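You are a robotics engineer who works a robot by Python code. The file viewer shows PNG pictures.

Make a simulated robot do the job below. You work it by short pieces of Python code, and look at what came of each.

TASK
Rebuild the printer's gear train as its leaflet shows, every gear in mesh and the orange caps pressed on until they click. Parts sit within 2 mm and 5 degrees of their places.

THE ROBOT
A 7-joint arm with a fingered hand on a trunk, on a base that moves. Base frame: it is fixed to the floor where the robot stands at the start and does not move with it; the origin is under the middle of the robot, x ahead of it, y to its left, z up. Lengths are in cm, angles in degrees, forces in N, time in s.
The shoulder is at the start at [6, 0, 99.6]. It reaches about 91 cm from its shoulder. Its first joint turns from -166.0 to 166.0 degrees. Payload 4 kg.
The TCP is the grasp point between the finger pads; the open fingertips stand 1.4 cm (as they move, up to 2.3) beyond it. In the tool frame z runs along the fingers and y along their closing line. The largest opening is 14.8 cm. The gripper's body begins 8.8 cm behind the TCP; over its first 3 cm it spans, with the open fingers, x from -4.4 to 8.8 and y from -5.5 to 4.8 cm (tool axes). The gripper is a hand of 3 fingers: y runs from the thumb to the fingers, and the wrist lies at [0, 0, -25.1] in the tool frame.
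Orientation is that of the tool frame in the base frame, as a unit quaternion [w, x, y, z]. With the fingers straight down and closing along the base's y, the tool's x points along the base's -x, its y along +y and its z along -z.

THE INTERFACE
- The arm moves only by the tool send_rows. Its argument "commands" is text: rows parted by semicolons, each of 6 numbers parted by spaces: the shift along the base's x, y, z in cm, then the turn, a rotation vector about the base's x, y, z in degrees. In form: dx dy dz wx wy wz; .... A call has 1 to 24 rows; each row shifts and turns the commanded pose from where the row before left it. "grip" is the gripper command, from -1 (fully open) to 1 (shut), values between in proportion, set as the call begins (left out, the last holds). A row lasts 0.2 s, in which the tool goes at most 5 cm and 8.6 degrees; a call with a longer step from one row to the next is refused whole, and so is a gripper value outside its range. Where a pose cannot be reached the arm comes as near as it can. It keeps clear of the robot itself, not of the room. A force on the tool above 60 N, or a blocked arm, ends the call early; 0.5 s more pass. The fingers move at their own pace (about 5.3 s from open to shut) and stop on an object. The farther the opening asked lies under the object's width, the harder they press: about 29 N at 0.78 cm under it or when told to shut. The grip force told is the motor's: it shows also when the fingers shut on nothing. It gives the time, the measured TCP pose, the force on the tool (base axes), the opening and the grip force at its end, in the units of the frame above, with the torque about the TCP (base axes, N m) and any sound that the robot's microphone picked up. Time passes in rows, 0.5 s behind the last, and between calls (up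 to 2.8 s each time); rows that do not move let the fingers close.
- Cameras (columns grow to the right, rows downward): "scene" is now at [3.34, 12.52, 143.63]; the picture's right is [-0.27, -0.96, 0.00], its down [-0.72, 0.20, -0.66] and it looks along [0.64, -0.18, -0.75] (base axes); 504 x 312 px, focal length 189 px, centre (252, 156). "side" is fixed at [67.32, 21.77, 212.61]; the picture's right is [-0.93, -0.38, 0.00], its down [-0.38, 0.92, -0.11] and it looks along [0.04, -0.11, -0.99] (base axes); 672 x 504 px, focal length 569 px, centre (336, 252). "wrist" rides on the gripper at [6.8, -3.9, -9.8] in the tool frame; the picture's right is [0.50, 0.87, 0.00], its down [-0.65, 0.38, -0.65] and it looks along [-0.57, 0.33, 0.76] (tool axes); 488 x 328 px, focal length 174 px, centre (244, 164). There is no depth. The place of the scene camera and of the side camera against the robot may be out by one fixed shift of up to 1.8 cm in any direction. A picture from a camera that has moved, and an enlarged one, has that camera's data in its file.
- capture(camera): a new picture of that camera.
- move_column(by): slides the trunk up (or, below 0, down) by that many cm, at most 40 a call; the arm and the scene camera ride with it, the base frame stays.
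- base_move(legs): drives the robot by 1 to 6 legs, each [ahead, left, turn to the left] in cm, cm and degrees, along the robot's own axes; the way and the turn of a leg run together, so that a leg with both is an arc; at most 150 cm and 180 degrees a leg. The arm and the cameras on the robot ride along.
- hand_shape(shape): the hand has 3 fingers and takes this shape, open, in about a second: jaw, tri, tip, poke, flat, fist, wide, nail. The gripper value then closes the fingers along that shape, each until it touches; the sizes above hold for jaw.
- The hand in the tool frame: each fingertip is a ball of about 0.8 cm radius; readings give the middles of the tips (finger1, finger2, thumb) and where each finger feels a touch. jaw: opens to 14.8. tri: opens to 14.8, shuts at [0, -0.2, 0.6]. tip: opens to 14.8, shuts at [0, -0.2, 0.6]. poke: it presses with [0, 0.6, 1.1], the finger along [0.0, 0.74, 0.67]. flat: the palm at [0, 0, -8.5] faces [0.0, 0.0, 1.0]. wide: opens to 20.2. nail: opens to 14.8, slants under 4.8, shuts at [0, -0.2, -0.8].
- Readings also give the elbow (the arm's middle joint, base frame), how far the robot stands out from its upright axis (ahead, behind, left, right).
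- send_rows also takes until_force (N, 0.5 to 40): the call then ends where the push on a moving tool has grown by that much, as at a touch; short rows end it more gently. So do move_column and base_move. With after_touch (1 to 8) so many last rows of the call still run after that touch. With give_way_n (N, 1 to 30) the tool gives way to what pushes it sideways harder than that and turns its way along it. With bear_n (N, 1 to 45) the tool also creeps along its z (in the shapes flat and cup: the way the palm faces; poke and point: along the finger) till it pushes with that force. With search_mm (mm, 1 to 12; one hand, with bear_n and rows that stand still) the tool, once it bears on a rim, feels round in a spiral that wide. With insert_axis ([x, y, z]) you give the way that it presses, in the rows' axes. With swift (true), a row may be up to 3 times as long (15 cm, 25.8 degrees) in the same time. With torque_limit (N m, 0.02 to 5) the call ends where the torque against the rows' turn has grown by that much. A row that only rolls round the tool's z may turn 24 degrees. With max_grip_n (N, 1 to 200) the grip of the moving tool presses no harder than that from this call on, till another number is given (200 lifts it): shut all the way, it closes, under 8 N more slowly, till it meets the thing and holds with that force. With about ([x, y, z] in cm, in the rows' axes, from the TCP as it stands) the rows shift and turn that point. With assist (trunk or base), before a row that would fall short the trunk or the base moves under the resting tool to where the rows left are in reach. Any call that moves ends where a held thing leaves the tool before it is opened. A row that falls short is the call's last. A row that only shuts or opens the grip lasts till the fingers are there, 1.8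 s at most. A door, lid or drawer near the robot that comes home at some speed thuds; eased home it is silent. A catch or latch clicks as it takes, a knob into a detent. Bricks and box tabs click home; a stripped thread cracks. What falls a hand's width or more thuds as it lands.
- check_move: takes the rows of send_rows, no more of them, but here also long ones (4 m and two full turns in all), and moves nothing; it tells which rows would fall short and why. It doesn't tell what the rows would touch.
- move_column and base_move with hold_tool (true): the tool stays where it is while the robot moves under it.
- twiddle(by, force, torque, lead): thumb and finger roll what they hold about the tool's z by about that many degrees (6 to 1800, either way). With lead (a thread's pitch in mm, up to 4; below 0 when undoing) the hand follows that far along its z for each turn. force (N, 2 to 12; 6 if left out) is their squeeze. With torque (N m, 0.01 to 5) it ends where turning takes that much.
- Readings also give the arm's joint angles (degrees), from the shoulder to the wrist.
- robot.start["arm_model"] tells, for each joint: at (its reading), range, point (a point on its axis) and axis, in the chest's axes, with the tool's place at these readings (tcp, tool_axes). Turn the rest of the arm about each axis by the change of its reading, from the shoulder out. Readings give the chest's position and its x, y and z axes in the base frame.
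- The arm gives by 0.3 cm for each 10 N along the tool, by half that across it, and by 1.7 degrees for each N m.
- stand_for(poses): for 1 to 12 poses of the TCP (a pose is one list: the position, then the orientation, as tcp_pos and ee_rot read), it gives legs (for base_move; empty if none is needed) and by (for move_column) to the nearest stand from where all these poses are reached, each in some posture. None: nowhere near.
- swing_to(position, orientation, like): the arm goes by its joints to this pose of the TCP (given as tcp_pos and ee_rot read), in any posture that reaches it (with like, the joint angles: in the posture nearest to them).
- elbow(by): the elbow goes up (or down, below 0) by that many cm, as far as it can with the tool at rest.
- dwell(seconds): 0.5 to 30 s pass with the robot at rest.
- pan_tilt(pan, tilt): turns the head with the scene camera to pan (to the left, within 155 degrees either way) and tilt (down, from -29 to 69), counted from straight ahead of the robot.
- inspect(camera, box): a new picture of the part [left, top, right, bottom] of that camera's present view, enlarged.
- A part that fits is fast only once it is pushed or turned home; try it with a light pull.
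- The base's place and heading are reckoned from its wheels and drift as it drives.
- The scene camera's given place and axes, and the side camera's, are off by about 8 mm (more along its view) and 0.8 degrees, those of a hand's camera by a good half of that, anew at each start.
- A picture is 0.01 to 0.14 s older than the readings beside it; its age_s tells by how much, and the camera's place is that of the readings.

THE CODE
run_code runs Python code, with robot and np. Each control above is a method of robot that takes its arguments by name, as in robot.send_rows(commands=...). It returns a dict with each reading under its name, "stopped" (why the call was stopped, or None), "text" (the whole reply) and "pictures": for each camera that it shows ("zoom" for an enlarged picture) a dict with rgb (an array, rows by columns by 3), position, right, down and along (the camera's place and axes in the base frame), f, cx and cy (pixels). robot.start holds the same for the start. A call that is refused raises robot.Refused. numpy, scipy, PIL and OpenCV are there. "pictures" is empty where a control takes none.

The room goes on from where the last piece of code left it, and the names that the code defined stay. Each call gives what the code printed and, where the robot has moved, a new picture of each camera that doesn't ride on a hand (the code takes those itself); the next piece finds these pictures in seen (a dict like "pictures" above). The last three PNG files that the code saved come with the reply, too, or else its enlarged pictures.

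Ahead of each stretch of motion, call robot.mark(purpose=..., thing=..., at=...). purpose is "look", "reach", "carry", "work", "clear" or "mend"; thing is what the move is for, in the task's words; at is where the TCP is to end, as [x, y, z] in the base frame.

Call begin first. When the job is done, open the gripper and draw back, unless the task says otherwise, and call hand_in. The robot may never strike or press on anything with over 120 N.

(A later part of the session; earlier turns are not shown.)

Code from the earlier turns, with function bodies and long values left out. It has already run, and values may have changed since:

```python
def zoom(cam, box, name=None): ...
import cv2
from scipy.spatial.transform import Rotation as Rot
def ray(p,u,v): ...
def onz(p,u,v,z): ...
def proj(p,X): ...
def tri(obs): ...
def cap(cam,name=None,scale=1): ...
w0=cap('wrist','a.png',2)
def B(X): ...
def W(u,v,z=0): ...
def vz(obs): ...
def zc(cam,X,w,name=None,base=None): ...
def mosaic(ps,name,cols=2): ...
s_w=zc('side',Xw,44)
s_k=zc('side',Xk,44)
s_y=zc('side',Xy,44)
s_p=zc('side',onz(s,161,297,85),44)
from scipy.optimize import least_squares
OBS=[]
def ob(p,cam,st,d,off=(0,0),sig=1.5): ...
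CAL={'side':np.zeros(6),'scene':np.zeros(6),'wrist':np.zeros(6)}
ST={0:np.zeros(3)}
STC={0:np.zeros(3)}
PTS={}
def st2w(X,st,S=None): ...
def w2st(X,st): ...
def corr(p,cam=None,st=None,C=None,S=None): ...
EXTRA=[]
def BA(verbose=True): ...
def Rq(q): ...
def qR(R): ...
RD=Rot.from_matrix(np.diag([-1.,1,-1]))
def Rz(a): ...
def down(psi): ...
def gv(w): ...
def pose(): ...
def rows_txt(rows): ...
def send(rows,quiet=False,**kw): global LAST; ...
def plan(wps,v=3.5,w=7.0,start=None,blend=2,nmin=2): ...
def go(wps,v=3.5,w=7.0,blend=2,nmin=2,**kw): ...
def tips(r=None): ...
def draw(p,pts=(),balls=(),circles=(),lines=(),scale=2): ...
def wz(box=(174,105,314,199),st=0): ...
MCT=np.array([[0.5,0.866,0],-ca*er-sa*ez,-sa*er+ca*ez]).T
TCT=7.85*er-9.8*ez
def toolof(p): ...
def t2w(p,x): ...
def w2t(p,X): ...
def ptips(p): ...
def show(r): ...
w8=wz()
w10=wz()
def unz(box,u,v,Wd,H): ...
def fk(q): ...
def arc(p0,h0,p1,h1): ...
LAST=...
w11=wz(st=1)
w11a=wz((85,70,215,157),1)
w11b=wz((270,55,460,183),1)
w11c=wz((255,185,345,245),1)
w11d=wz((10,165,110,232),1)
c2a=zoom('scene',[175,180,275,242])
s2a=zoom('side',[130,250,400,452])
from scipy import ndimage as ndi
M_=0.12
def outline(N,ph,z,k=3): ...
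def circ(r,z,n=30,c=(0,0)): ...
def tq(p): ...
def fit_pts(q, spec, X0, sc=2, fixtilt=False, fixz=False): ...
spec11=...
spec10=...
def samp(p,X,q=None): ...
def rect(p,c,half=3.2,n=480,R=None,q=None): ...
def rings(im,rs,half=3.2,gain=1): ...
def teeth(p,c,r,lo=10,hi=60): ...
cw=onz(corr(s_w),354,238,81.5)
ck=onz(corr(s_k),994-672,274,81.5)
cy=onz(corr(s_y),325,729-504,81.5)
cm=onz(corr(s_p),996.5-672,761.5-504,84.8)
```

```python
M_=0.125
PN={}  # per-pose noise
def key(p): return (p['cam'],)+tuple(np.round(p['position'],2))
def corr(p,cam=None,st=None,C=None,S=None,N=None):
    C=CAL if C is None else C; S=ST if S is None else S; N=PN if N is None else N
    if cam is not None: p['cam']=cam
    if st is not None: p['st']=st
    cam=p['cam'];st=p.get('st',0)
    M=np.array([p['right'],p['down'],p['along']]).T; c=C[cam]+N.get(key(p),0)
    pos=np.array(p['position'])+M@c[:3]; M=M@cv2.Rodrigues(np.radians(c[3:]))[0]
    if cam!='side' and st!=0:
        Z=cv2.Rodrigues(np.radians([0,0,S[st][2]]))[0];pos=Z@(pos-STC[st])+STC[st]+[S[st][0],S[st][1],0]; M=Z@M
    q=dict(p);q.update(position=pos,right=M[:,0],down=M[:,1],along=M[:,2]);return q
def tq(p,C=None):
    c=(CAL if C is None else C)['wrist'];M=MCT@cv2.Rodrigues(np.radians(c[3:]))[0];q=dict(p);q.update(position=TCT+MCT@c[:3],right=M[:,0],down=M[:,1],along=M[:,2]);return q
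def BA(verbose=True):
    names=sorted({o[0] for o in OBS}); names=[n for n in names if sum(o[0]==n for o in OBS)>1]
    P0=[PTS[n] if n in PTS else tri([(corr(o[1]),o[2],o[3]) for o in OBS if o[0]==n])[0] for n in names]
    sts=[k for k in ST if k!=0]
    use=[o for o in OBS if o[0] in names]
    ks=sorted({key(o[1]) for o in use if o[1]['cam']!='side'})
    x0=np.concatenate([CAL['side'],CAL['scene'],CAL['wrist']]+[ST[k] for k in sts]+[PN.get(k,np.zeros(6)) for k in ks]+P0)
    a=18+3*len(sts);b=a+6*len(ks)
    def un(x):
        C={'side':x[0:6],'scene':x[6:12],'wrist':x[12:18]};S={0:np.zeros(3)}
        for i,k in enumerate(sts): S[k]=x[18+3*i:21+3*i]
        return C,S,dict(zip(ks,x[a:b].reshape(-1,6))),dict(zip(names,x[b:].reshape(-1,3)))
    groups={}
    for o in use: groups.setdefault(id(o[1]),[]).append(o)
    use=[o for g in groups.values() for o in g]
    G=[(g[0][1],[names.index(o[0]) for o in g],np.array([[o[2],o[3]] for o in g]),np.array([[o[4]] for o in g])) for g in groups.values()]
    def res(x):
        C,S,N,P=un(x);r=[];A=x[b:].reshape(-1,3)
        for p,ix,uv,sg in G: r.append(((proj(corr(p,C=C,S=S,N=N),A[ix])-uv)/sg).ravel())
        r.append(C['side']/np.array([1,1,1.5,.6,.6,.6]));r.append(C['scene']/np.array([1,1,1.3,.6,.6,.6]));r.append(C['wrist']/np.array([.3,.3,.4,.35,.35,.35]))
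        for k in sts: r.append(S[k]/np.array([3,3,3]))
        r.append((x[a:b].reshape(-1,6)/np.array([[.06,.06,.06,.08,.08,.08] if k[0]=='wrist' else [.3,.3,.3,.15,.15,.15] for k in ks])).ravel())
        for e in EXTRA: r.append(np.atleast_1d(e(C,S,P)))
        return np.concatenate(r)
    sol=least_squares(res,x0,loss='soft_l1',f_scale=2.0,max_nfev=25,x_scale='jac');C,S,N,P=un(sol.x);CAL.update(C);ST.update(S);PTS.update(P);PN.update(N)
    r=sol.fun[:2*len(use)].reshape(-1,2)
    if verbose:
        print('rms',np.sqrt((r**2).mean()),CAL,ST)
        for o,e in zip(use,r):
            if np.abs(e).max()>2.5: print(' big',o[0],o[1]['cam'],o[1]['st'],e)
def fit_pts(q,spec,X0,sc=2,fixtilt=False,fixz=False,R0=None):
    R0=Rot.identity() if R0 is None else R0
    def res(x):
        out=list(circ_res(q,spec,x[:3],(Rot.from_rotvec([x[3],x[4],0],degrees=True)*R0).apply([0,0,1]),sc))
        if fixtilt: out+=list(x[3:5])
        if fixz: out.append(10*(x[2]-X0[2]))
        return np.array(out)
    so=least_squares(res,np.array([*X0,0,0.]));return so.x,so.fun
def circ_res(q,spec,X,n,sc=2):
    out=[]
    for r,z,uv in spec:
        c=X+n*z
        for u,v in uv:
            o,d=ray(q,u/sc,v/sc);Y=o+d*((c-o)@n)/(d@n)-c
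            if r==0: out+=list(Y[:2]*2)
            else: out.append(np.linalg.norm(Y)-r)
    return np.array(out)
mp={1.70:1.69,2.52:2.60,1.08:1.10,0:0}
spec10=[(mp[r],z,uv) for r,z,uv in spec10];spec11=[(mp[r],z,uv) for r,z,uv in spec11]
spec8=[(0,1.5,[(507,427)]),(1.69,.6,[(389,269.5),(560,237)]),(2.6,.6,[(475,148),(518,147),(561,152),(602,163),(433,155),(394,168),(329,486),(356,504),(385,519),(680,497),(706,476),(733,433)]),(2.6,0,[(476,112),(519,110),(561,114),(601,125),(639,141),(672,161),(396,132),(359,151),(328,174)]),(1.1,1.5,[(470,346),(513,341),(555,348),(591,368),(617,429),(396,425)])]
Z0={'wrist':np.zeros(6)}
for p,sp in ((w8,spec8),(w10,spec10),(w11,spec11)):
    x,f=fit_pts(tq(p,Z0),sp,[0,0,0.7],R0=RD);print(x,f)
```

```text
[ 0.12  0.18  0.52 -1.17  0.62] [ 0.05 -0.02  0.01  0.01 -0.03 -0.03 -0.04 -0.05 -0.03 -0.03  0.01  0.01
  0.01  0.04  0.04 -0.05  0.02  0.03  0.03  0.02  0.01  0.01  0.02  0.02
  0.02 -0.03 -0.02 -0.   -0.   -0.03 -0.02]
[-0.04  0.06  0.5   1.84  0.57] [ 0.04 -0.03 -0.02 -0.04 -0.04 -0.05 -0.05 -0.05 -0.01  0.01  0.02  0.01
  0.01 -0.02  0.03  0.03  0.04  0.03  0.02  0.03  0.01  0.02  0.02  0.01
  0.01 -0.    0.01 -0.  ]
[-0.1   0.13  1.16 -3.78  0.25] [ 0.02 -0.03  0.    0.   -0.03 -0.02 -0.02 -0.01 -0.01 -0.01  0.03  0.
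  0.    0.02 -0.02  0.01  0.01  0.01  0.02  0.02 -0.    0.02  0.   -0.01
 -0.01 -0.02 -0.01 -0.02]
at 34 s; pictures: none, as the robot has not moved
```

```python
mz={0:0,0.6:0.7,1.5:1.6}
spec8,spec10,spec11=[[(r,mz[z],uv) for r,z,uv in sp] for sp in (spec8,spec10,spec11)]
def ex_hand(C,S,P):
    q=tq(w10,C); r=list((onz(q,494.5/2,437.5/2,-0.88)[:2]-[0.0,-0.02])/0.03)
    q=tq(w8,C); c=onz(q,507/2,427/2,-0.88)
    return np.concatenate([r,circ_res(q,spec8[1:],c+[0,0,1.6],np.array([0,0,-1.]))/0.025])
EXTRA.append(ex_hand)
import time;t0=time.time();BA();print(time.time()-t0)
for p,sp in ((w8,spec8),(w10,spec10),(w11,spec11)):
    x,f=fit_pts(tq(p),sp,[0,0,0.7],R0=RD);print(x,f)
for n in ('p0','p1','p2','p3','p4','p5','m','c2','c3','kb','yb','bb','cap2'): print(n,B(PTS[n]),w2st(PTS[n],1))
print(PN)
```

```text
rms 0.33835031069262717 {'side': array([-0.49,  0.44,  0.39,  0.43, -0.18,  0.14]), 'scene': array([ 0.21,  0.66, -0.24,  0.37,  0.3 , -0.4 ]), 'wrist': array([-0.08, -0.15, -0.18, -0.03, -0.02, -0.03])} {0: array([0., 0., 0.]), 1: array([-0.61, -0.43, -1.34])}
1.4976181983947754
[ 0.2   0.04  0.66 -1.68  0.04] [ 0.04 -0.01  0.02  0.02 -0.01 -0.01 -0.02 -0.03 -0.01 -0.01  0.02  0.
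 -0.    0.03  0.03 -0.04 -0.    0.    0.01  0.    0.    0.01  0.01  0.01
  0.02 -0.03 -0.02 -0.01  0.   -0.02 -0.01]
[ 0.03 -0.07  0.67  1.44 -0.03] [ 0.03 -0.03 -0.   -0.01 -0.02 -0.03 -0.03 -0.03 -0.    0.01  0.01 -0.
  0.01 -0.02  0.03  0.01  0.02  0.01  0.01  0.02  0.01  0.    0.    0.
  0.   -0.01  0.   -0.01]
[-0.02 -0.01  1.31 -4.15 -0.29] [ 0.01 -0.02  0.02  0.02 -0.02 -0.    0.    0.01  0.01 -0.01  0.03 -0.01
 -0.01  0.02 -0.01 -0.01 -0.   -0.    0.    0.   -0.01  0.02 -0.   -0.01
 -0.01 -0.02 -0.01 -0.02]
p0 [75.71 -9.05 88.41] [109.07  34.44  88.41]
p1 [69.82 -8.32 88.1 ] [103.83  31.64  88.1 ]
p2 [66.37 -9.86 88.1 ] [101.9   28.39  88.1 ]
p3 [63.04 -8.47 88.08] [98.37 27.61 88.08]
p4 [58.65 -9.41 88.05] [95.33 24.31 88.05]
p5 [54.57 -9.09 88.33] [91.81 22.22 88.33]
m [73.14 -9.08 84.78] [106.98  32.92  84.78]
c2 [77.81 -4.11 83.53] [107.94  39.67  83.53]
c3 [52.9  -4.08 83.53] [87.56 25.36 83.53]
kb [90.75 -5.42 81.49] [119.27  46.06  81.49]
yb [ 77.02 -30.31  81.48] [122.38  17.81  81.48]
bb [ 35.25 -39.56  81.5 ] [ 93.55 -13.81  81.5 ]
cap2 [ 26.66 -25.9   81.14] [78.67 -7.59 81.14]
{('scene', np.float64(3.34), np.float64(12.52), np.float64(143.63)): array([-0.07,  0.08, -0.11, -0.  ,  0.  , -0.02]), ('scene', np.float64(3.34), np.float64(12.52), np.float64(143.64)): array([-0.03,  0.01,  0.01, -0.  , -0.01,  0.  ]), ('scene', np.float64(83.04), np.float64(50.89), np.float64(143.59)): array([ 0.11, -0.03,  0.09,  0.03,  0.02, -0.01]), ('wrist', np.float64(29.2), np.float64(6.22), np.float64(122.45)): array([-0.03, -0.  ,  0.03,  0.04,  0.01,  0.02]), ('wrist', np.float64(47.95), np.float64(-3.73), np.float64(98.82)): array([-0.01, -0.04, -0.02, -0.03,  0.  ,  0.02]), ('wrist', np.float64(48.21), np.float64(-4.23), np.float64(92.74)): array([ 0.02,  0.01, -0.01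, -0.02,  0.02, -0.01]), ('wrist', np.float64(53.4), np.float64(-2.28), np.float64(92.57)): array([ 0.01,  0.03,  0.  , -0.01,  0.01,  0.  ]), ('wrist', np.float64(53.54), np.float64(-2.06), np.float64(91.96)): array([-0.01, -0.01, -0.  ,  0.  , -0.  , -0.  ]), ('wrist', np.float64(97.06), np.float64(39.1), np.float64(102.17)): array([ 0.  ,  0.04, -0.06, -0.04, -0.01, -0.01])}
at 34 s; pictures: none, as the robot has not moved
```

```python
def held(p,spec,N,sc=2,X0=(0,0,0.7),R0=RD):
    q=tq(p);x,f=fit_pts(q,spec,X0,R0=R0,sc=sc);R=Rot.from_rotvec([x[3],x[4],0],degrees=True)*R0;n=R.apply([0,0,1]);an=[];an2=[]
    for r,z,uv in spec:
        for u,v in uv:
            c=x[:3]+n*z;o,d=ray(q,u/sc,v/sc);Y=R.inv().apply(o+d*((c-o)@n)/(d@n)-c)
            if r>N*M_/2: an.append(np.arctan2(Y[1],Y[0]))
    m=np.exp(1j*N*np.array(an)).mean();print('held',x,'rms',f.std(),'coh',abs(m))
    return x[:3],R*Rz(np.degrees(np.angle(m))/N)   # gear frame in the tool: a tooth on its x axis
def ang(d): return np.degrees(np.arctan2(d[1],d[0]))
def wrap(a,p): return (a+p/2)%p-p/2
def mesh_phase(cA,NA,phA,cB,NB):
    al=ang(cB-cA); off=wrap(phA-al-180/NA,360/NA)
    return al+180-off*NA/NB
def aim(g,Rg,Xw,phw,N,st,psi_hint):
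    # tool pose that puts the gear's bottom centre on Xw, level, tooth at world angle phw
    cur=ang((psi_hint*Rg).apply([1,0,0]));ph=cur+wrap(phw-ST[st][2]-cur,360/N)
    Rt=Rz(ph)*Rg.inv();return w2st(Xw,st)-Rt.apply(g),Rt
g,Rg=held(w11,spec11,40)
cm=onz(corr(s_p),996.5-672,761.5-504,84.78);phm=teeth(s_p,cm-[0,0,0.05],0.88)[1]
phw=mesh_phase(PTS['m'],14,phm,PTS['p1'],40);print(phm,phw)
P,Rt=aim(g,Rg,PTS['p1']+[0,0,1.6],phw,40,1,pose()[1]);print(P,(Rt*pose()[1].inv()).as_rotvec(degrees=True))
robot.mark(purpose='carry',thing='white gear',at=[P[0],P[1],85.0])
def pose():
    p=robot.capture(camera='wrist')['pictures']['wrist'];t,R=toolof(p);R1=Rq(LAST['ee_rot'])
    return (t+np.array(LAST['tcp_pos']))/2, Rot.from_rotvec((R*R1.inv()).as_rotvec()/2)*R1
go([(P,Rt)],v=1.2,w=3)
w12=wz((174,90,314,184),st=1); print(toolof(w12)[0])
def pinc(n,zs=(83.53,)): return [(np.array([*PTS[n][:2],z]),0.5) for z in zs]
w12a=wz((40,70,190,171),1); w12b=wz((270,70,370,137),1)
mosaic([draw(w12,circles=pinc('p1',(83.53,83.9)))],'a.png',1)
mosaic([draw(w12a,pts=[PTS['c3']],scale=1),draw(w12b,pts=[PTS['c2']],scale=1)],'b.png')
```

```text
held [-0.02 -0.01  1.31 -4.15 -0.29] rms 0.01284780676961642 coh 0.9040125352723402
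8.07581392651061 20.74299417439143
[103.93  31.68  91.  ] [-0.24  3.99  4.19]
t: 34.9
tcp_pos: [103.91, 31.58, 91.07]
ee_rot: [-0.026, 0.646, 0.763, -0.026]
contact_force: [0.4, -0.4, -0.2]
torque: [0.03, -0.01, 0.0]
grip_width: 1.75
finger_force: 4.1
shape: nail
fingertips: [[1.39, 0.79, -0.95], [-1.34, 0.68, -0.9], [0.02, -1.6, -0.82]]
touch: [[0.97, 0.33, -0.04], [-0.93, 0.28, -0.08], [0.03, -1.15, -0.1]]
joint angles: [-55.7, 2.5, -18.9, 125.4, -0.7, 56.2, -26.9]
elbow: [79.21, 40.3, 133.08]
robot x, y, heading: [70.49, 46.36, -54.7]
[103.87  31.64  91.01]
at 35 s; pictures: scene, side, a.png, b.png
```

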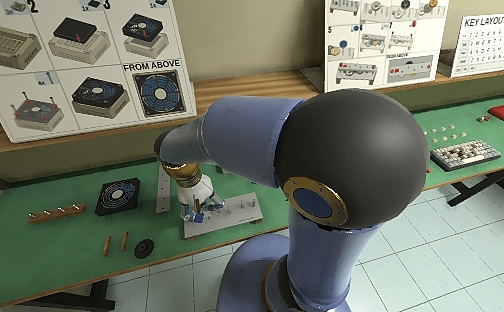

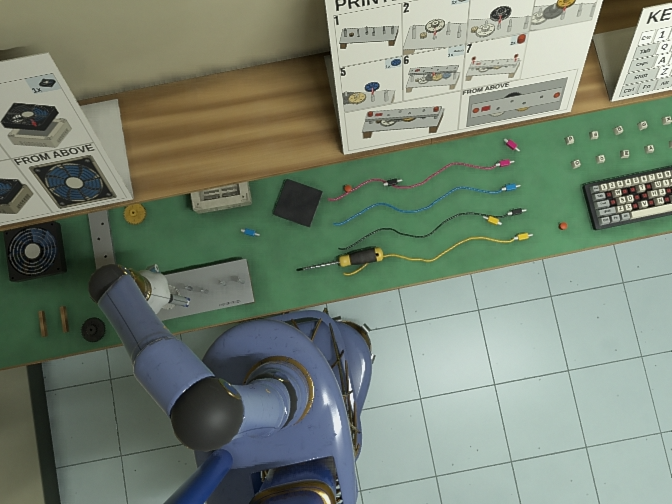

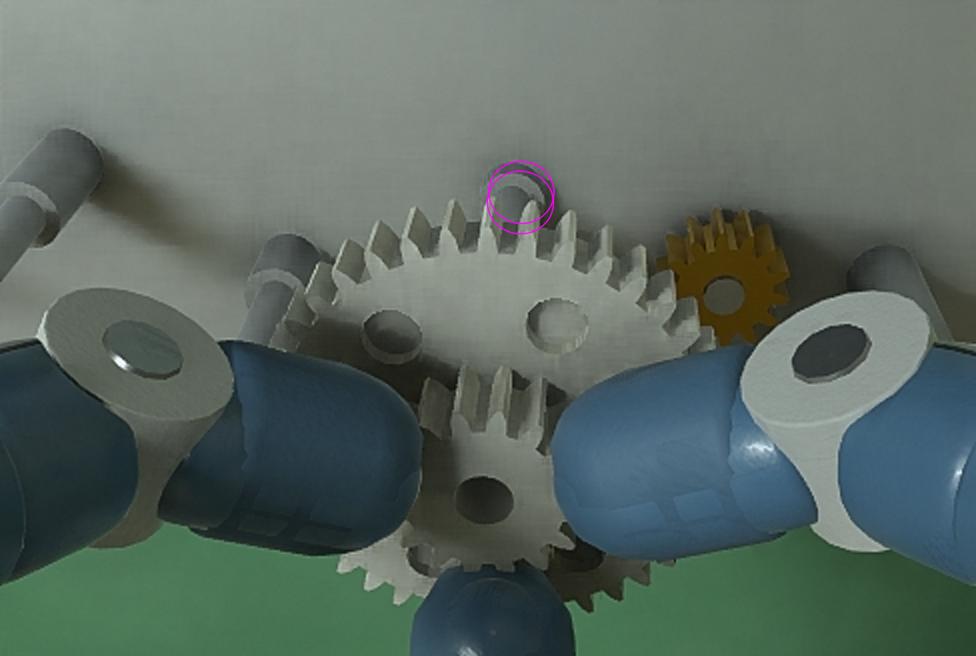

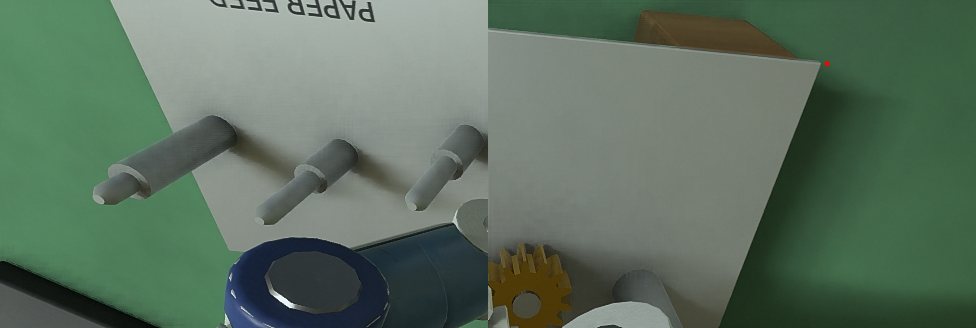

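```python
ob(w12a,'wrist',1,dict(p5=(99,200),p4=(260,220.5),p3=(413.5,207.5)));ob(w12b,'wrist',1,dict(c2=(820,63.5)),(488,0));ob(w12,'wrist',1,dict(m=(725/2,296.5/2)),sig=1)
BA()
def rel(p,g,Rg,Xw,phw,N):
    # correction from one wrist picture: where the held part is in the world, through the same camera
    q=corr(p);t=tq(p);Mw=np.array([q['right'],q['down'],q['along']]).T;Mt=np.array([t['right'],t['down'],t['along']]).T
    R=Rot.from_matrix(Mw@Mt.T);G=q['position']+R.apply(g-t['position']);Rw=R*Rg
    cur=ang(Rw.apply([1,0,0]));dR=Rz(cur+wrap(phw-cur,360/N))*Rw.inv();Z=Rz(-ST[p['st']][2])
    return G,Z.apply(Xw-G),Z.apply(dR.as_rotvec(degrees=True)),Z.apply(R.apply(g))
print(PTS['p1'],onz(corr(w12),516.5/2,203/2,83.9))
print(rel(w12,g,Rg,PTS['p1'],phw,40))
mosaic([draw(w12,circles=[(np.array([*PTS[n][:2],z]),0.45) for n,z in (('p1',83.53),('p1',83.93),('p2',83.53),('p2',84.85),('p3',83.53),('p3',85.7))])],'a.png',1)
```

```text
rms 0.35010701771665054 {'side': array([-0.32,  0.4 ,  0.37,  0.41, -0.25,  0.16]), 'scene': array([ 0.25,  0.57, -0.27,  0.32,  0.28, -0.37]), 'wrist': array([-0.08, -0.15, -0.18, -0.04, -0.01,  0.  ])} {0: array([0., 0., 0.]), 1: array([-0.53, -0.38, -1.37])}
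[103.28  31.14  88.11] [103.35  31.21  83.9 ]
(array([103.32,  31.19,  89.68]), array([-0.04, -0.06, -1.56]), array([-0.21, -0.06,  0.05]), array([-0.1 , -0.03, -1.3 ]))
at 35 s; pictures: a.png
```

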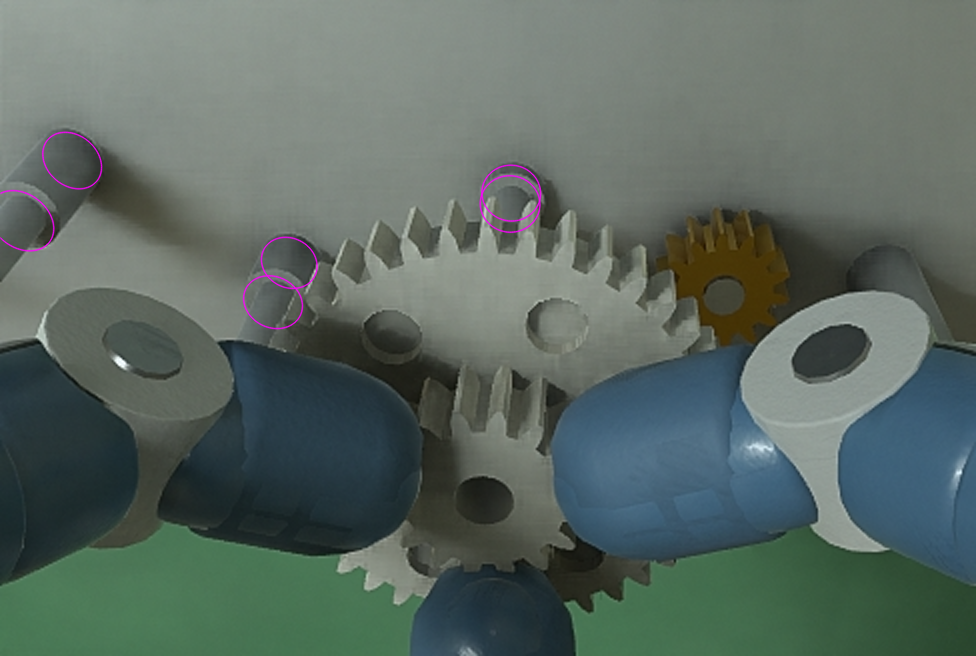

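```python
send([[0,0,-0.45,0,0,0]]*3+[[0,0,-0.25,0,0,0]]*4+[[0,0,-0.4,0,0,0]]*5,until_force=2.5)
w13=wz((174,90,314,184),st=1); print(toolof(w13)[0])
mosaic([draw(w13,pts=[PTS['p1'],PTS['m']])],'a.png',1)
```

```text
t: 37.2
tcp_pos: [103.99, 31.64, 88.67]
ee_rot: [-0.027, 0.645, 0.763, -0.024]
contact_force: [-0.5, -1.0, -0.2]
torque: [-0.02, 0.0, 0.03]
grip_width: 1.67
finger_force: 5.8
shape: nail
fingertips: [[1.5, 0.82, -0.76], [-1.42, 0.68, -0.76], [0.02, -1.6, -0.82]]
touch: [[1.16, 0.41, -0.1], [-1.04, 0.36, -0.22], [0.04, -1.29, -0.09]]
joint angles: [-55.1, 5.0, -18.6, 127.4, 0.2, 51.6, -27.8]
elbow: [80.78, 40.31, 132.54]
robot x, y, heading: [70.49, 46.36, -54.7]
stopped in row 9: the force on the tool changed by as much as was asked; the commanded pose now lies on the row's line, as far along as the tool got
[103.95  31.6   88.64]
at 37 s; pictures: scene, side, a.png
```

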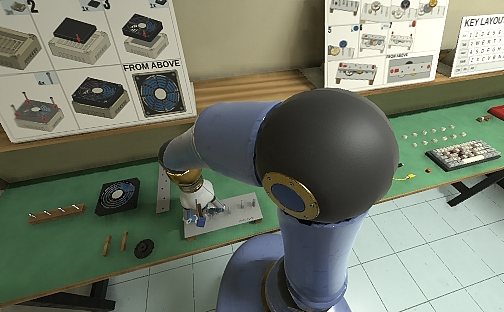

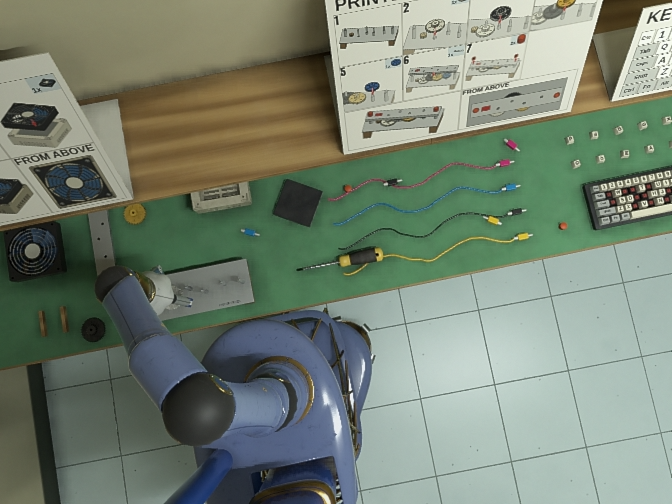

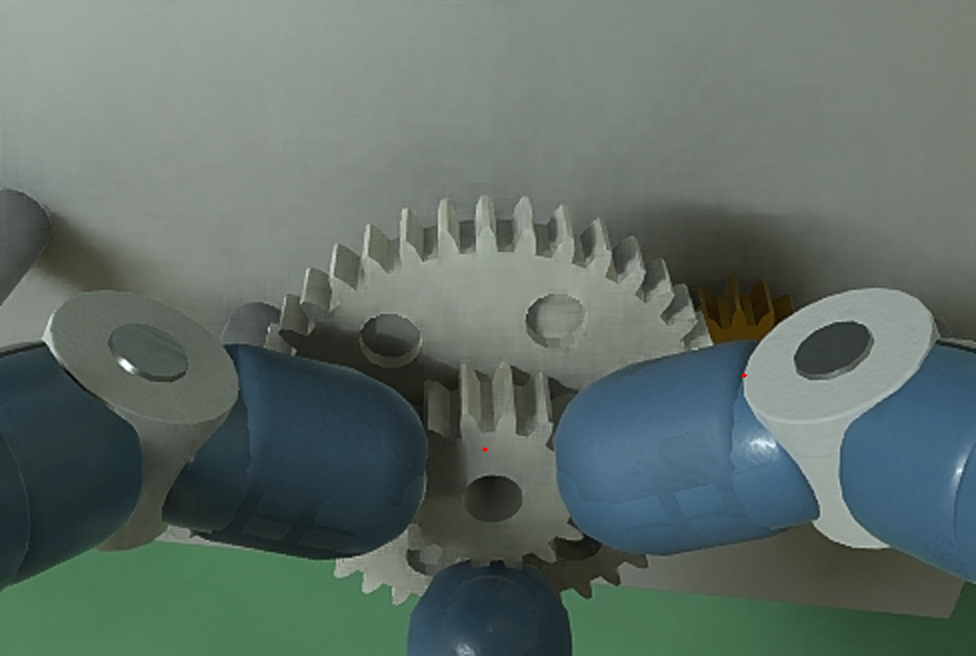

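```python
spec13=[(0,1.6,[(493,498)]),(1.69,0.7,[(390,340.5),(555,321)]),(2.6,0.7,[(405,240),(444,229),(484,226),(524,227),(563,236),(334,570),(362,591),(396,605),(585,607),(620,594),(650,572)]),(2.6,0,[(406,207),(444,197),(485,195),(524,197),(562,204),(599,217),(632,235),(370,224),(336,244),(308,268)]),(1.1,1.6,[(466,420),(505,416),(546,427)])]
g,Rg=held(w13,spec13,40)
print(rel(w13,g,Rg,PTS['p1']+[.04,.04,0],phw,40))
c3a=zc('scene',w2st(PTS['p1'],1),50,'b.png')
w13b=wz((204,110,284,176),1)
mosaic([draw(w13b)],'a.png',1)
print(proj(corr(w13),PTS['c1'])*2)
```

```text
held [ 0.03 -0.06  1.26 -1.04 -0.98] rms 0.02500665185400581 coh 0.6648535177856626
(array([103.3 ,  31.17,  87.38]), array([0.01, 0.01, 0.73]), array([ 1.08, -3.  , -1.  ]), array([-0.15,  0.02, -1.25]))
[952.03 619.85]
at 37 s; pictures: b.png, a.png
```

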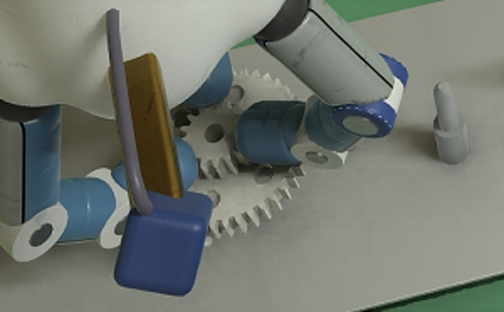

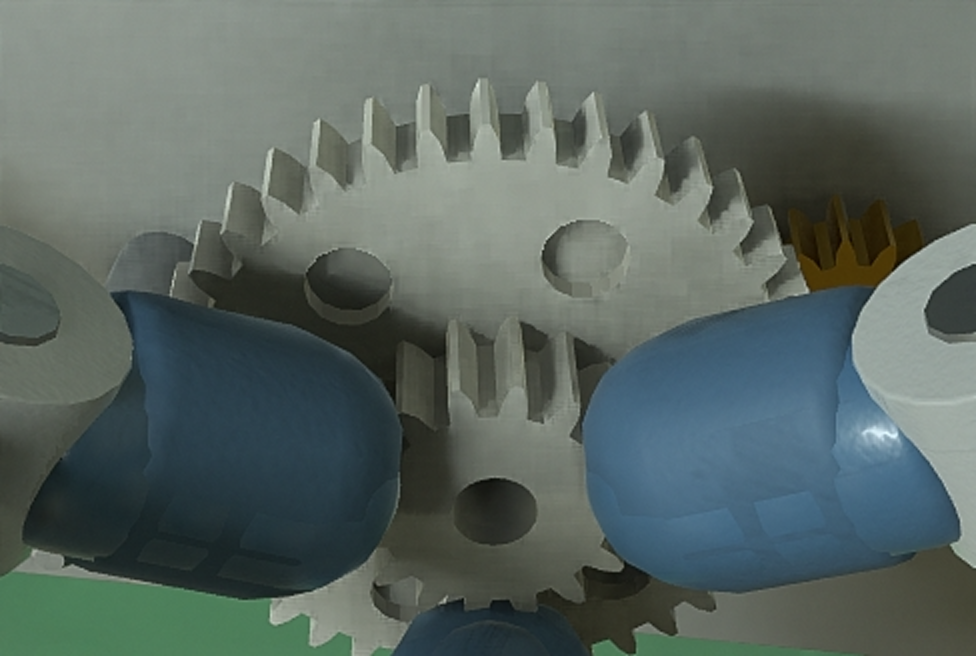

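```python
ob(w13,'wrist',1,dict(c1=(949/2,617/2)))
send([[-0.09,-0.06,0,0,0,0]]+[[0,0,-0.25,0,0,0]]*7,until_force=3.5)
w14=wz((204,110,284,190),1); print(toolof(w14)[0])
mosaic([draw(w14,pts=[PTS['p1'],PTS['m']])],'a.png',1)
```

```text
t: 39.3
tcp_pos: [103.84, 31.55, 86.99]
ee_rot: [-0.027, 0.645, 0.763, -0.024]
contact_force: [0.0, 0.6, -0.4]
torque: [0.01, -0.05, -0.01]
grip_width: 1.62
finger_force: 4.7
shape: nail
fingertips: [[1.5, 0.82, -0.76], [-1.34, 0.81, -0.77], [0.02, -1.6, -0.82]]
touch: [[0.99, 0.46, -0.08], [-0.99, 0.39, -0.1], [0.05, -1.2, -0.13]]
joint angles: [-54.6, 7.0, -18.4, 129.0, 1.0, 48.2, -28.6]
elbow: [81.62, 40.39, 132.32]
robot x, y, heading: [70.49, 46.36, -54.7]
[103.88  31.64  86.89]
at 39 s; pictures: scene, side, a.png
```

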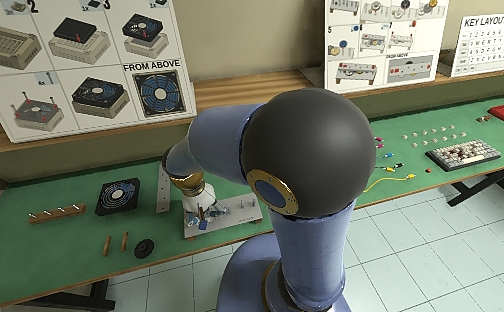

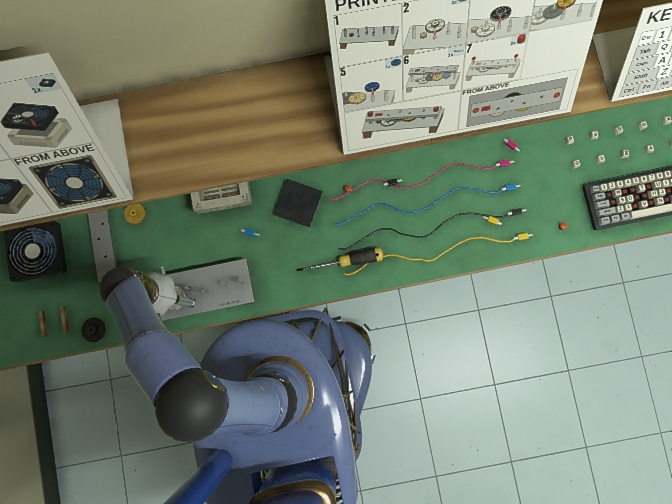

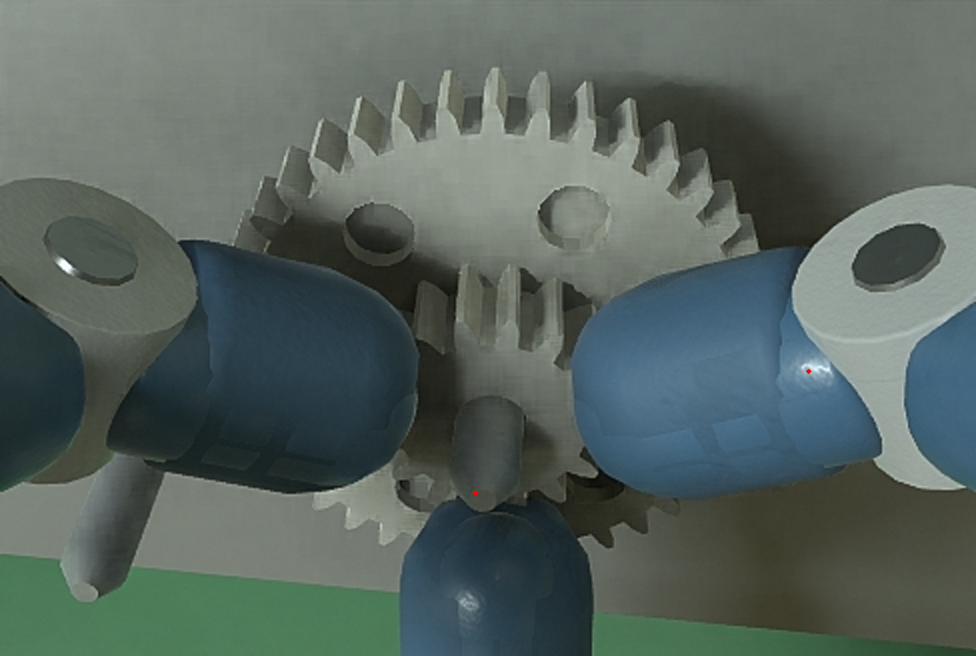

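```python
ob(w14,'wrist',1,dict(p1=(485/2,501/2),p2=(85/2,593/2)),sig=1.2)
BA()
spec14=[(0,1.6,[(489,423)]),(1.69,0.7,[(379.5,234),(574,217)]),(2.6,0.7,[(443,107),(492,103),(540,108),(587,118),(396,118),(313,504),(346,529),(386,546),(610,547),(648,533),(679,507)]),(2.6,0,[(401,80),(448,70),(496,67),(543,72),(588,82),(631,98),(670,122),(358,97),(322,120),(290,147)]),(1.1,1.6,[(461,326),(508,323),(553,340)])]
g,Rg=held(w14,spec14,40)
phw=mesh_phase(PTS['m'],14,phm,PTS['p1'],40)
G,d,rv,ab=rel(w14,g,Rg,PTS['p1'],phw,40);print(G,d,rv)
def tipphase(p,c,z,uv,N,sc=2):
    q=corr(p);an=np.array([ang(onz(q,u/sc,v/sc,z)-c) for u,v in uv]);m=np.exp(1j*N*np.radians(an)).mean();return np.degrees(np.angle(m))/N,abs(m)
ph,co=tipphase(w14,PTS['p1'],G[2],spec14[3][2][:5],40);dz=wrap(phw-ph,9);print(ph,co,dz)
send([[0,0,-0.3,0,0,dz/2]]*2+[[0,0,-0.15,0,0,0]]*10,until_force=3)
w15=wz((204,110,284,200),1); print(toolof(w15)[0])
mosaic([draw(w15,pts=[PTS['p1'],PTS['m']],circles=[(np.array([*PTS['p1'][:2],83.9]),2.6),(np.array([*PTS['p1'][:2],85.5]),1.1)])],'a.png',1)
```

```text
rms 0.3479648657536069 {'side': array([-0.41,  0.32,  0.34,  0.38, -0.22,  0.16]), 'scene': array([ 0.24,  0.55, -0.28,  0.3 ,  0.28, -0.35]), 'wrist': array([-0.08, -0.16, -0.18, -0.04,  0.  ,  0.02])} {0: array([0., 0., 0.]), 1: array([-0.54, -0.38, -1.36])}
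held [-0.02 -0.    1.35 -2.48 -0.15] rms 0.019532501816280842 coh 0.9184438926429817
[103.23  31.16  85.52] [ 0.08 -0.02  2.59] [-0.11 -1.65  0.56]
3.4278838397857534 0.9815969876223792 -0.20497933753216202
t: 42.1
tcp_pos: [103.96, 31.67, 85.29]
ee_rot: [-0.027, 0.645, 0.763, -0.024]
contact_force: [-1.0, 0.2, 1.5]
torque: [-0.02, -0.05, 0.02]
grip_width: 1.65
finger_force: 4.6
shape: nail
fingertips: [[1.5, 0.82, -0.76], [-1.26, 0.64, -0.83], [0.02, -1.6, -0.82]]
touch: [[0.95, 0.35, -0.03], [-0.99, 0.32, -0.23], [0.01, -1.22, -0.07]]
joint angles: [-54.1, 9.2, -18.1, 129.9, 1.9, 45.1, -29.4]
elbow: [82.94, 40.46, 132.53]
robot x, y, heading: [70.49, 46.36, -54.7]
stopped in row 11: the force on the tool changed by as much as was asked; the commanded pose now lies on the row's line, as far along as the tool got
[103.89  31.63  85.2 ]
at 42 s; pictures: scene, side, a.png
```

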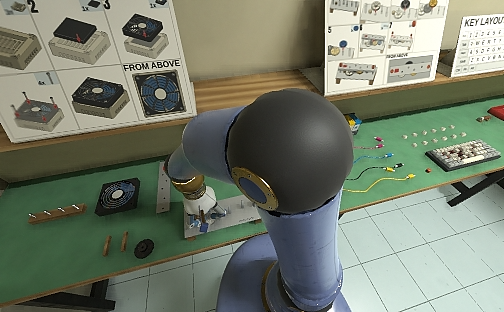

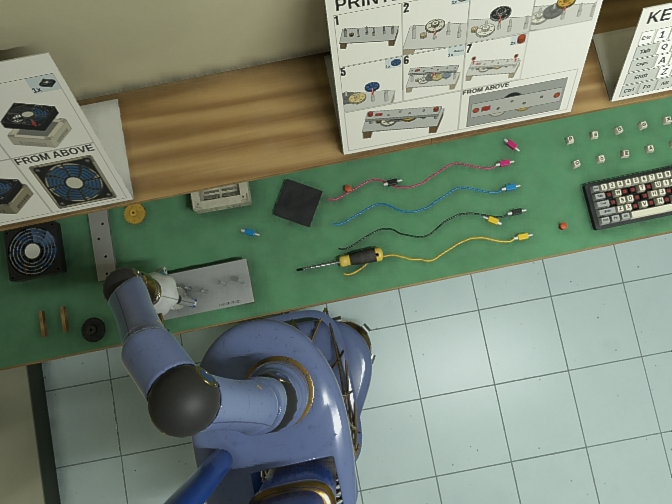

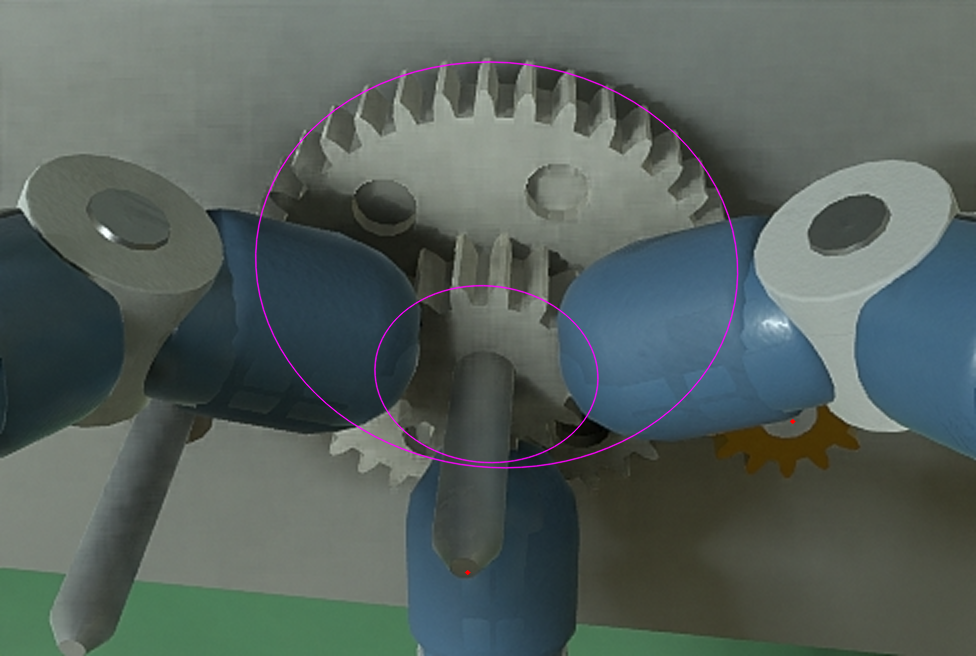

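```python
ob(w15,'wrist',1,dict(p1=(466/2,568/2),p2=(72/2,649/2)),sig=1.2)
p,R=pose()
robot.mark(purpose='clear',thing='white gear',at=[p[0],p[1],90.5])
send([[0]*6]*2,grip=gv(3.5),quiet=True); print(LAST['grip_width'],LAST.get('touch'))
K=w2st(PTS['kb'],1)
robot.mark(purpose='reach',thing='black gear',at=[K[0],K[1],80.6])
go([([p[0],p[1],91.0],None),([K[0]-2,K[1]-2,91.0],down(-80)),([K[0],K[1],83.6],None)],v=2.6,blend=1.4)
BA(False)
w16=wz(st=1); print(toolof(w16)[0]); X=PTS['kb']
mosaic([draw(w16,circles=[(X,0.315),(X,1.225),(X-[0,0,.9],2.85)])],'a.png',1)
s3=zc('side',PTS['p1']-[0,0,3],80); s3['cam']='side'
c4=zc('scene',w2st(PTS['p1'],1)-[0,0,3],50)
mosaic([s3,c4],'b.png')
```

```text
3.36 None
t: 46.8
tcp_pos: [119.25, 45.98, 83.62]
ee_rot: [0.0, 0.644, 0.765, -0.001]
contact_force: [0.1, 0.3, 0.1]
torque: [0.0, 0.01, 0.03]
grip_width: 3.36
finger_force: 0.0
shape: nail
fingertips: [[2.24, 1.29, -0.81], [-2.26, 1.26, -0.83], [0.02, -2.53, -0.82]]
joint angles: [-66.7, 27.7, -8.0, 104.7, 4.8, 48.2, -8.1]
elbow: [92.82, 45.08, 127.7]
robot x, y, heading: [70.49, 46.36, -54.7]
[119.39  46.02  83.65]
at 47 s; pictures: scene, side, a.png, b.png
```

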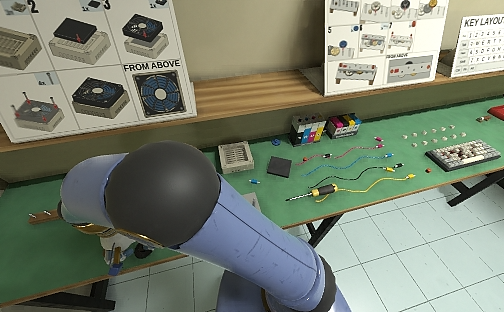

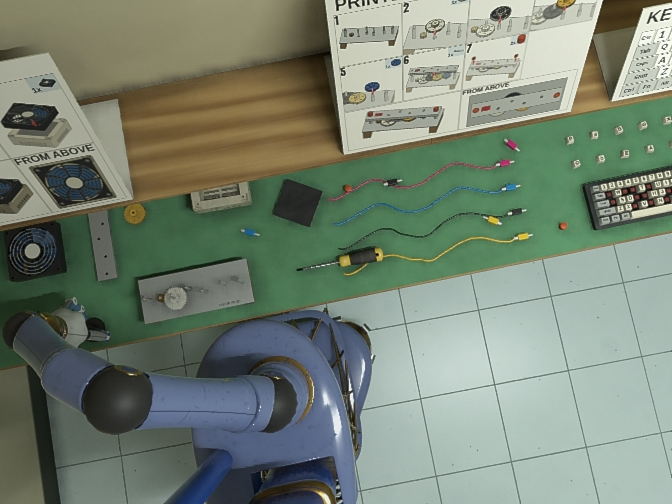

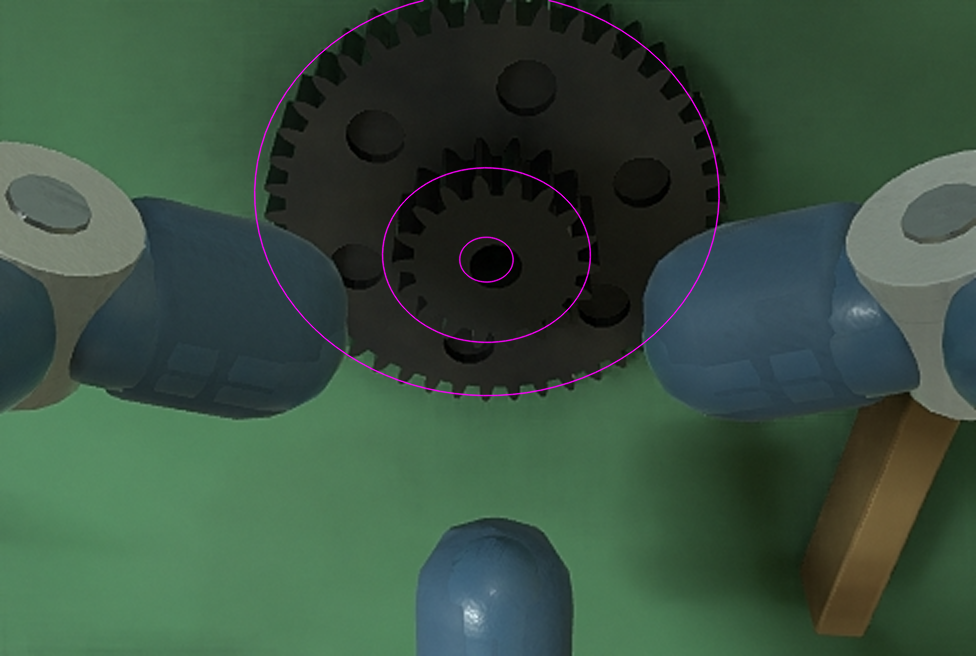

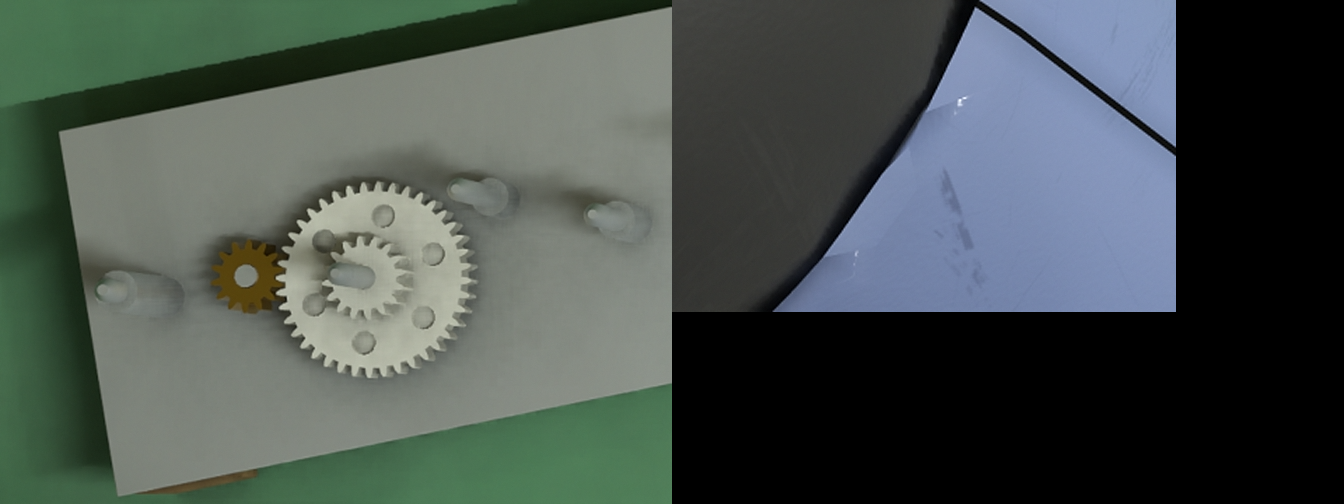

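```python
ob(w16,'wrist',1,dict(kb=(495.5/2,265.5/2)),sig=1.2)
s4=zc('side',PTS['p1']-[0,0,3],44); s4['cam']='side'
def P_(n,z): return np.array([*PTS[n][:2],z])
print(teeth(s4,P_('p1',85.5),1.0),teeth(s4,P_('p1',85.5),0.93))
c5=zoom('scene',[170,90,254,142]);c6=zoom('scene',[290,70,374,122]);c7=zoom('scene',[250,125,334,177])
s5=zoom('side',[100,180,180,240]);s6=zoom('side',[310,130,390,190])
mosaic([c5,c6,c7,rings(rect(s4,P_('p1',85.5),1.6,312),[1.1,.3],1.6)],'a.png');mosaic([s5,s6],'b.png')
```

```text
(np.int64(16), np.float64(7.858113958809016)) (np.int64(16), np.float64(8.088523275779647))
at 47 s; pictures: a.png, b.png
```

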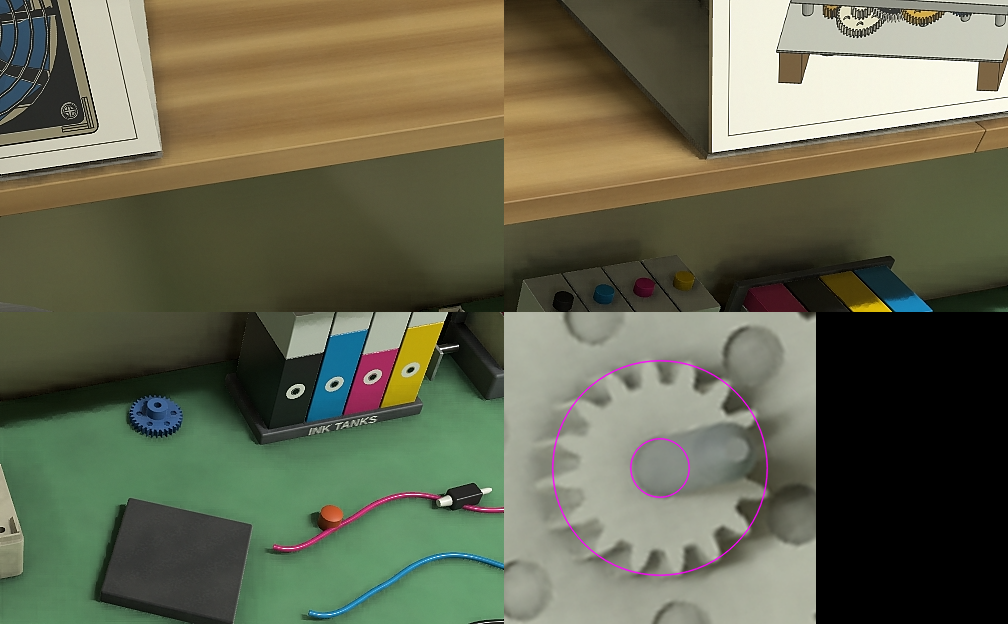

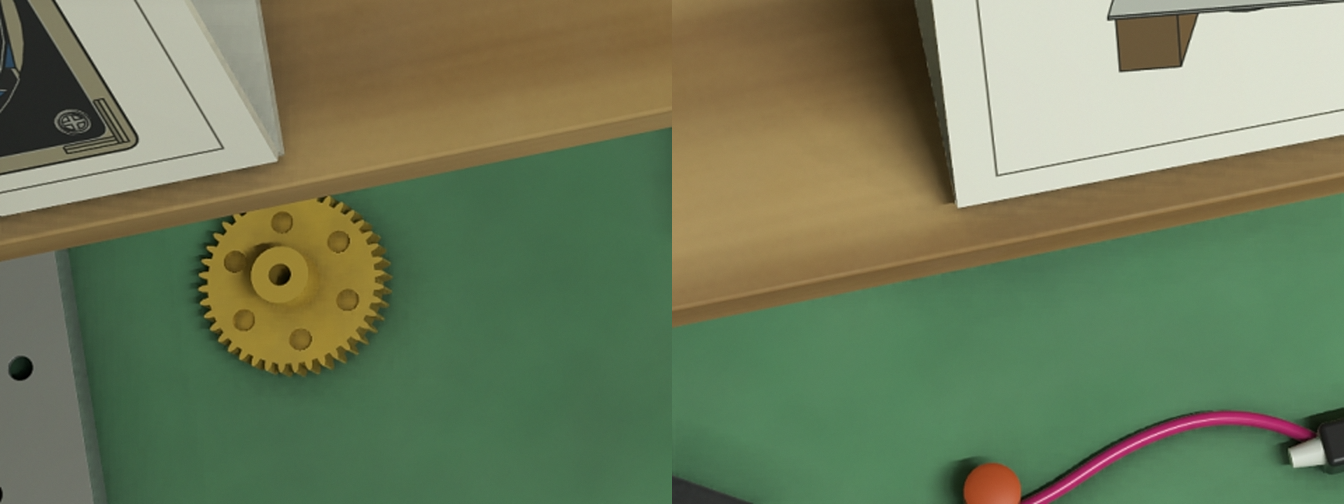

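```python
ob(c5,'scene',1,dict(lf1=(161,151.5)));ob(c6,'scene',1,dict(lf2=(710,152.5)),(504,0));ob(c7,'scene',1,dict(bb=(157.5,404.5),cap2=(331.5,513.5)),(0,312))
ob(s5,'side',0,dict(lf1=(278,161.5)));ob(s6,'side',0,dict(lf2=(958,207.5)),(672,0))
ob(w0,'wrist',0,dict(lf2=unz([0,200,190,328],134,204,488,328)),sig=0.8)
BA()
print(B(PTS['lf1']),B(PTS['lf2']),B(PTS['bb']),B(PTS['cap2']))
print('lower edge',vz([(corr(c5),252,178),(corr(s5),450,170)]),vz([(corr(c6),100,209),(corr(s6),100,308)]))
print('upper edge',vz([(corr(c5),252,155),(corr(s5),450,152)]))
q=corr(c7);print('wall foot',B(onz(q,0,399-312,79.9)),B(onz(q,220,362-312,79.9)),'tank',B(onz(q,262,444-312,79.9)),B(onz(q,226,389-312,79.9)))
print('pad',[B(onz(q,u,v-312,80.7))[:2] for u,v in ((129,498),(252,523),(100,594))])
mosaic([draw(s4,lines=[P_('p1',0)+outline(16,np.radians(8.0),85.5)])],'a.png',1)
```

```text
rms 0.3302892973199449 {'side': array([-0.36,  0.22,  0.2 ,  0.34, -0.25,  0.23]), 'scene': array([ 0.3 ,  0.5 , -0.26,  0.29,  0.28, -0.3 ]), 'wrist': array([-0.08, -0.16, -0.18, -0.05, -0.03,  0.08])} {0: array([0., 0., 0.]), 1: array([-0.45, -0.4 , -1.33])}
[ 66.85 -24.75 112.35] [ 28.12 -25.04 112.41] [ 35.18 -39.56  81.5 ] [ 26.65 -25.94  81.11]
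lower edge [-24.34 110.44] [-24.2  110.55]
upper edge [-24.39 111.69]
wall foot [ 46.59 -45.    79.9 ] [ 27.56 -44.64  79.9 ] tank [ 28.03 -34.82  79.9 ] [ 28.34 -41.42  79.9 ]
pad [array([ 40.29, -31.47]), array([ 32.43, -26.88]), array([ 45.13, -23.61])]
at 47 s; pictures: a.png
```

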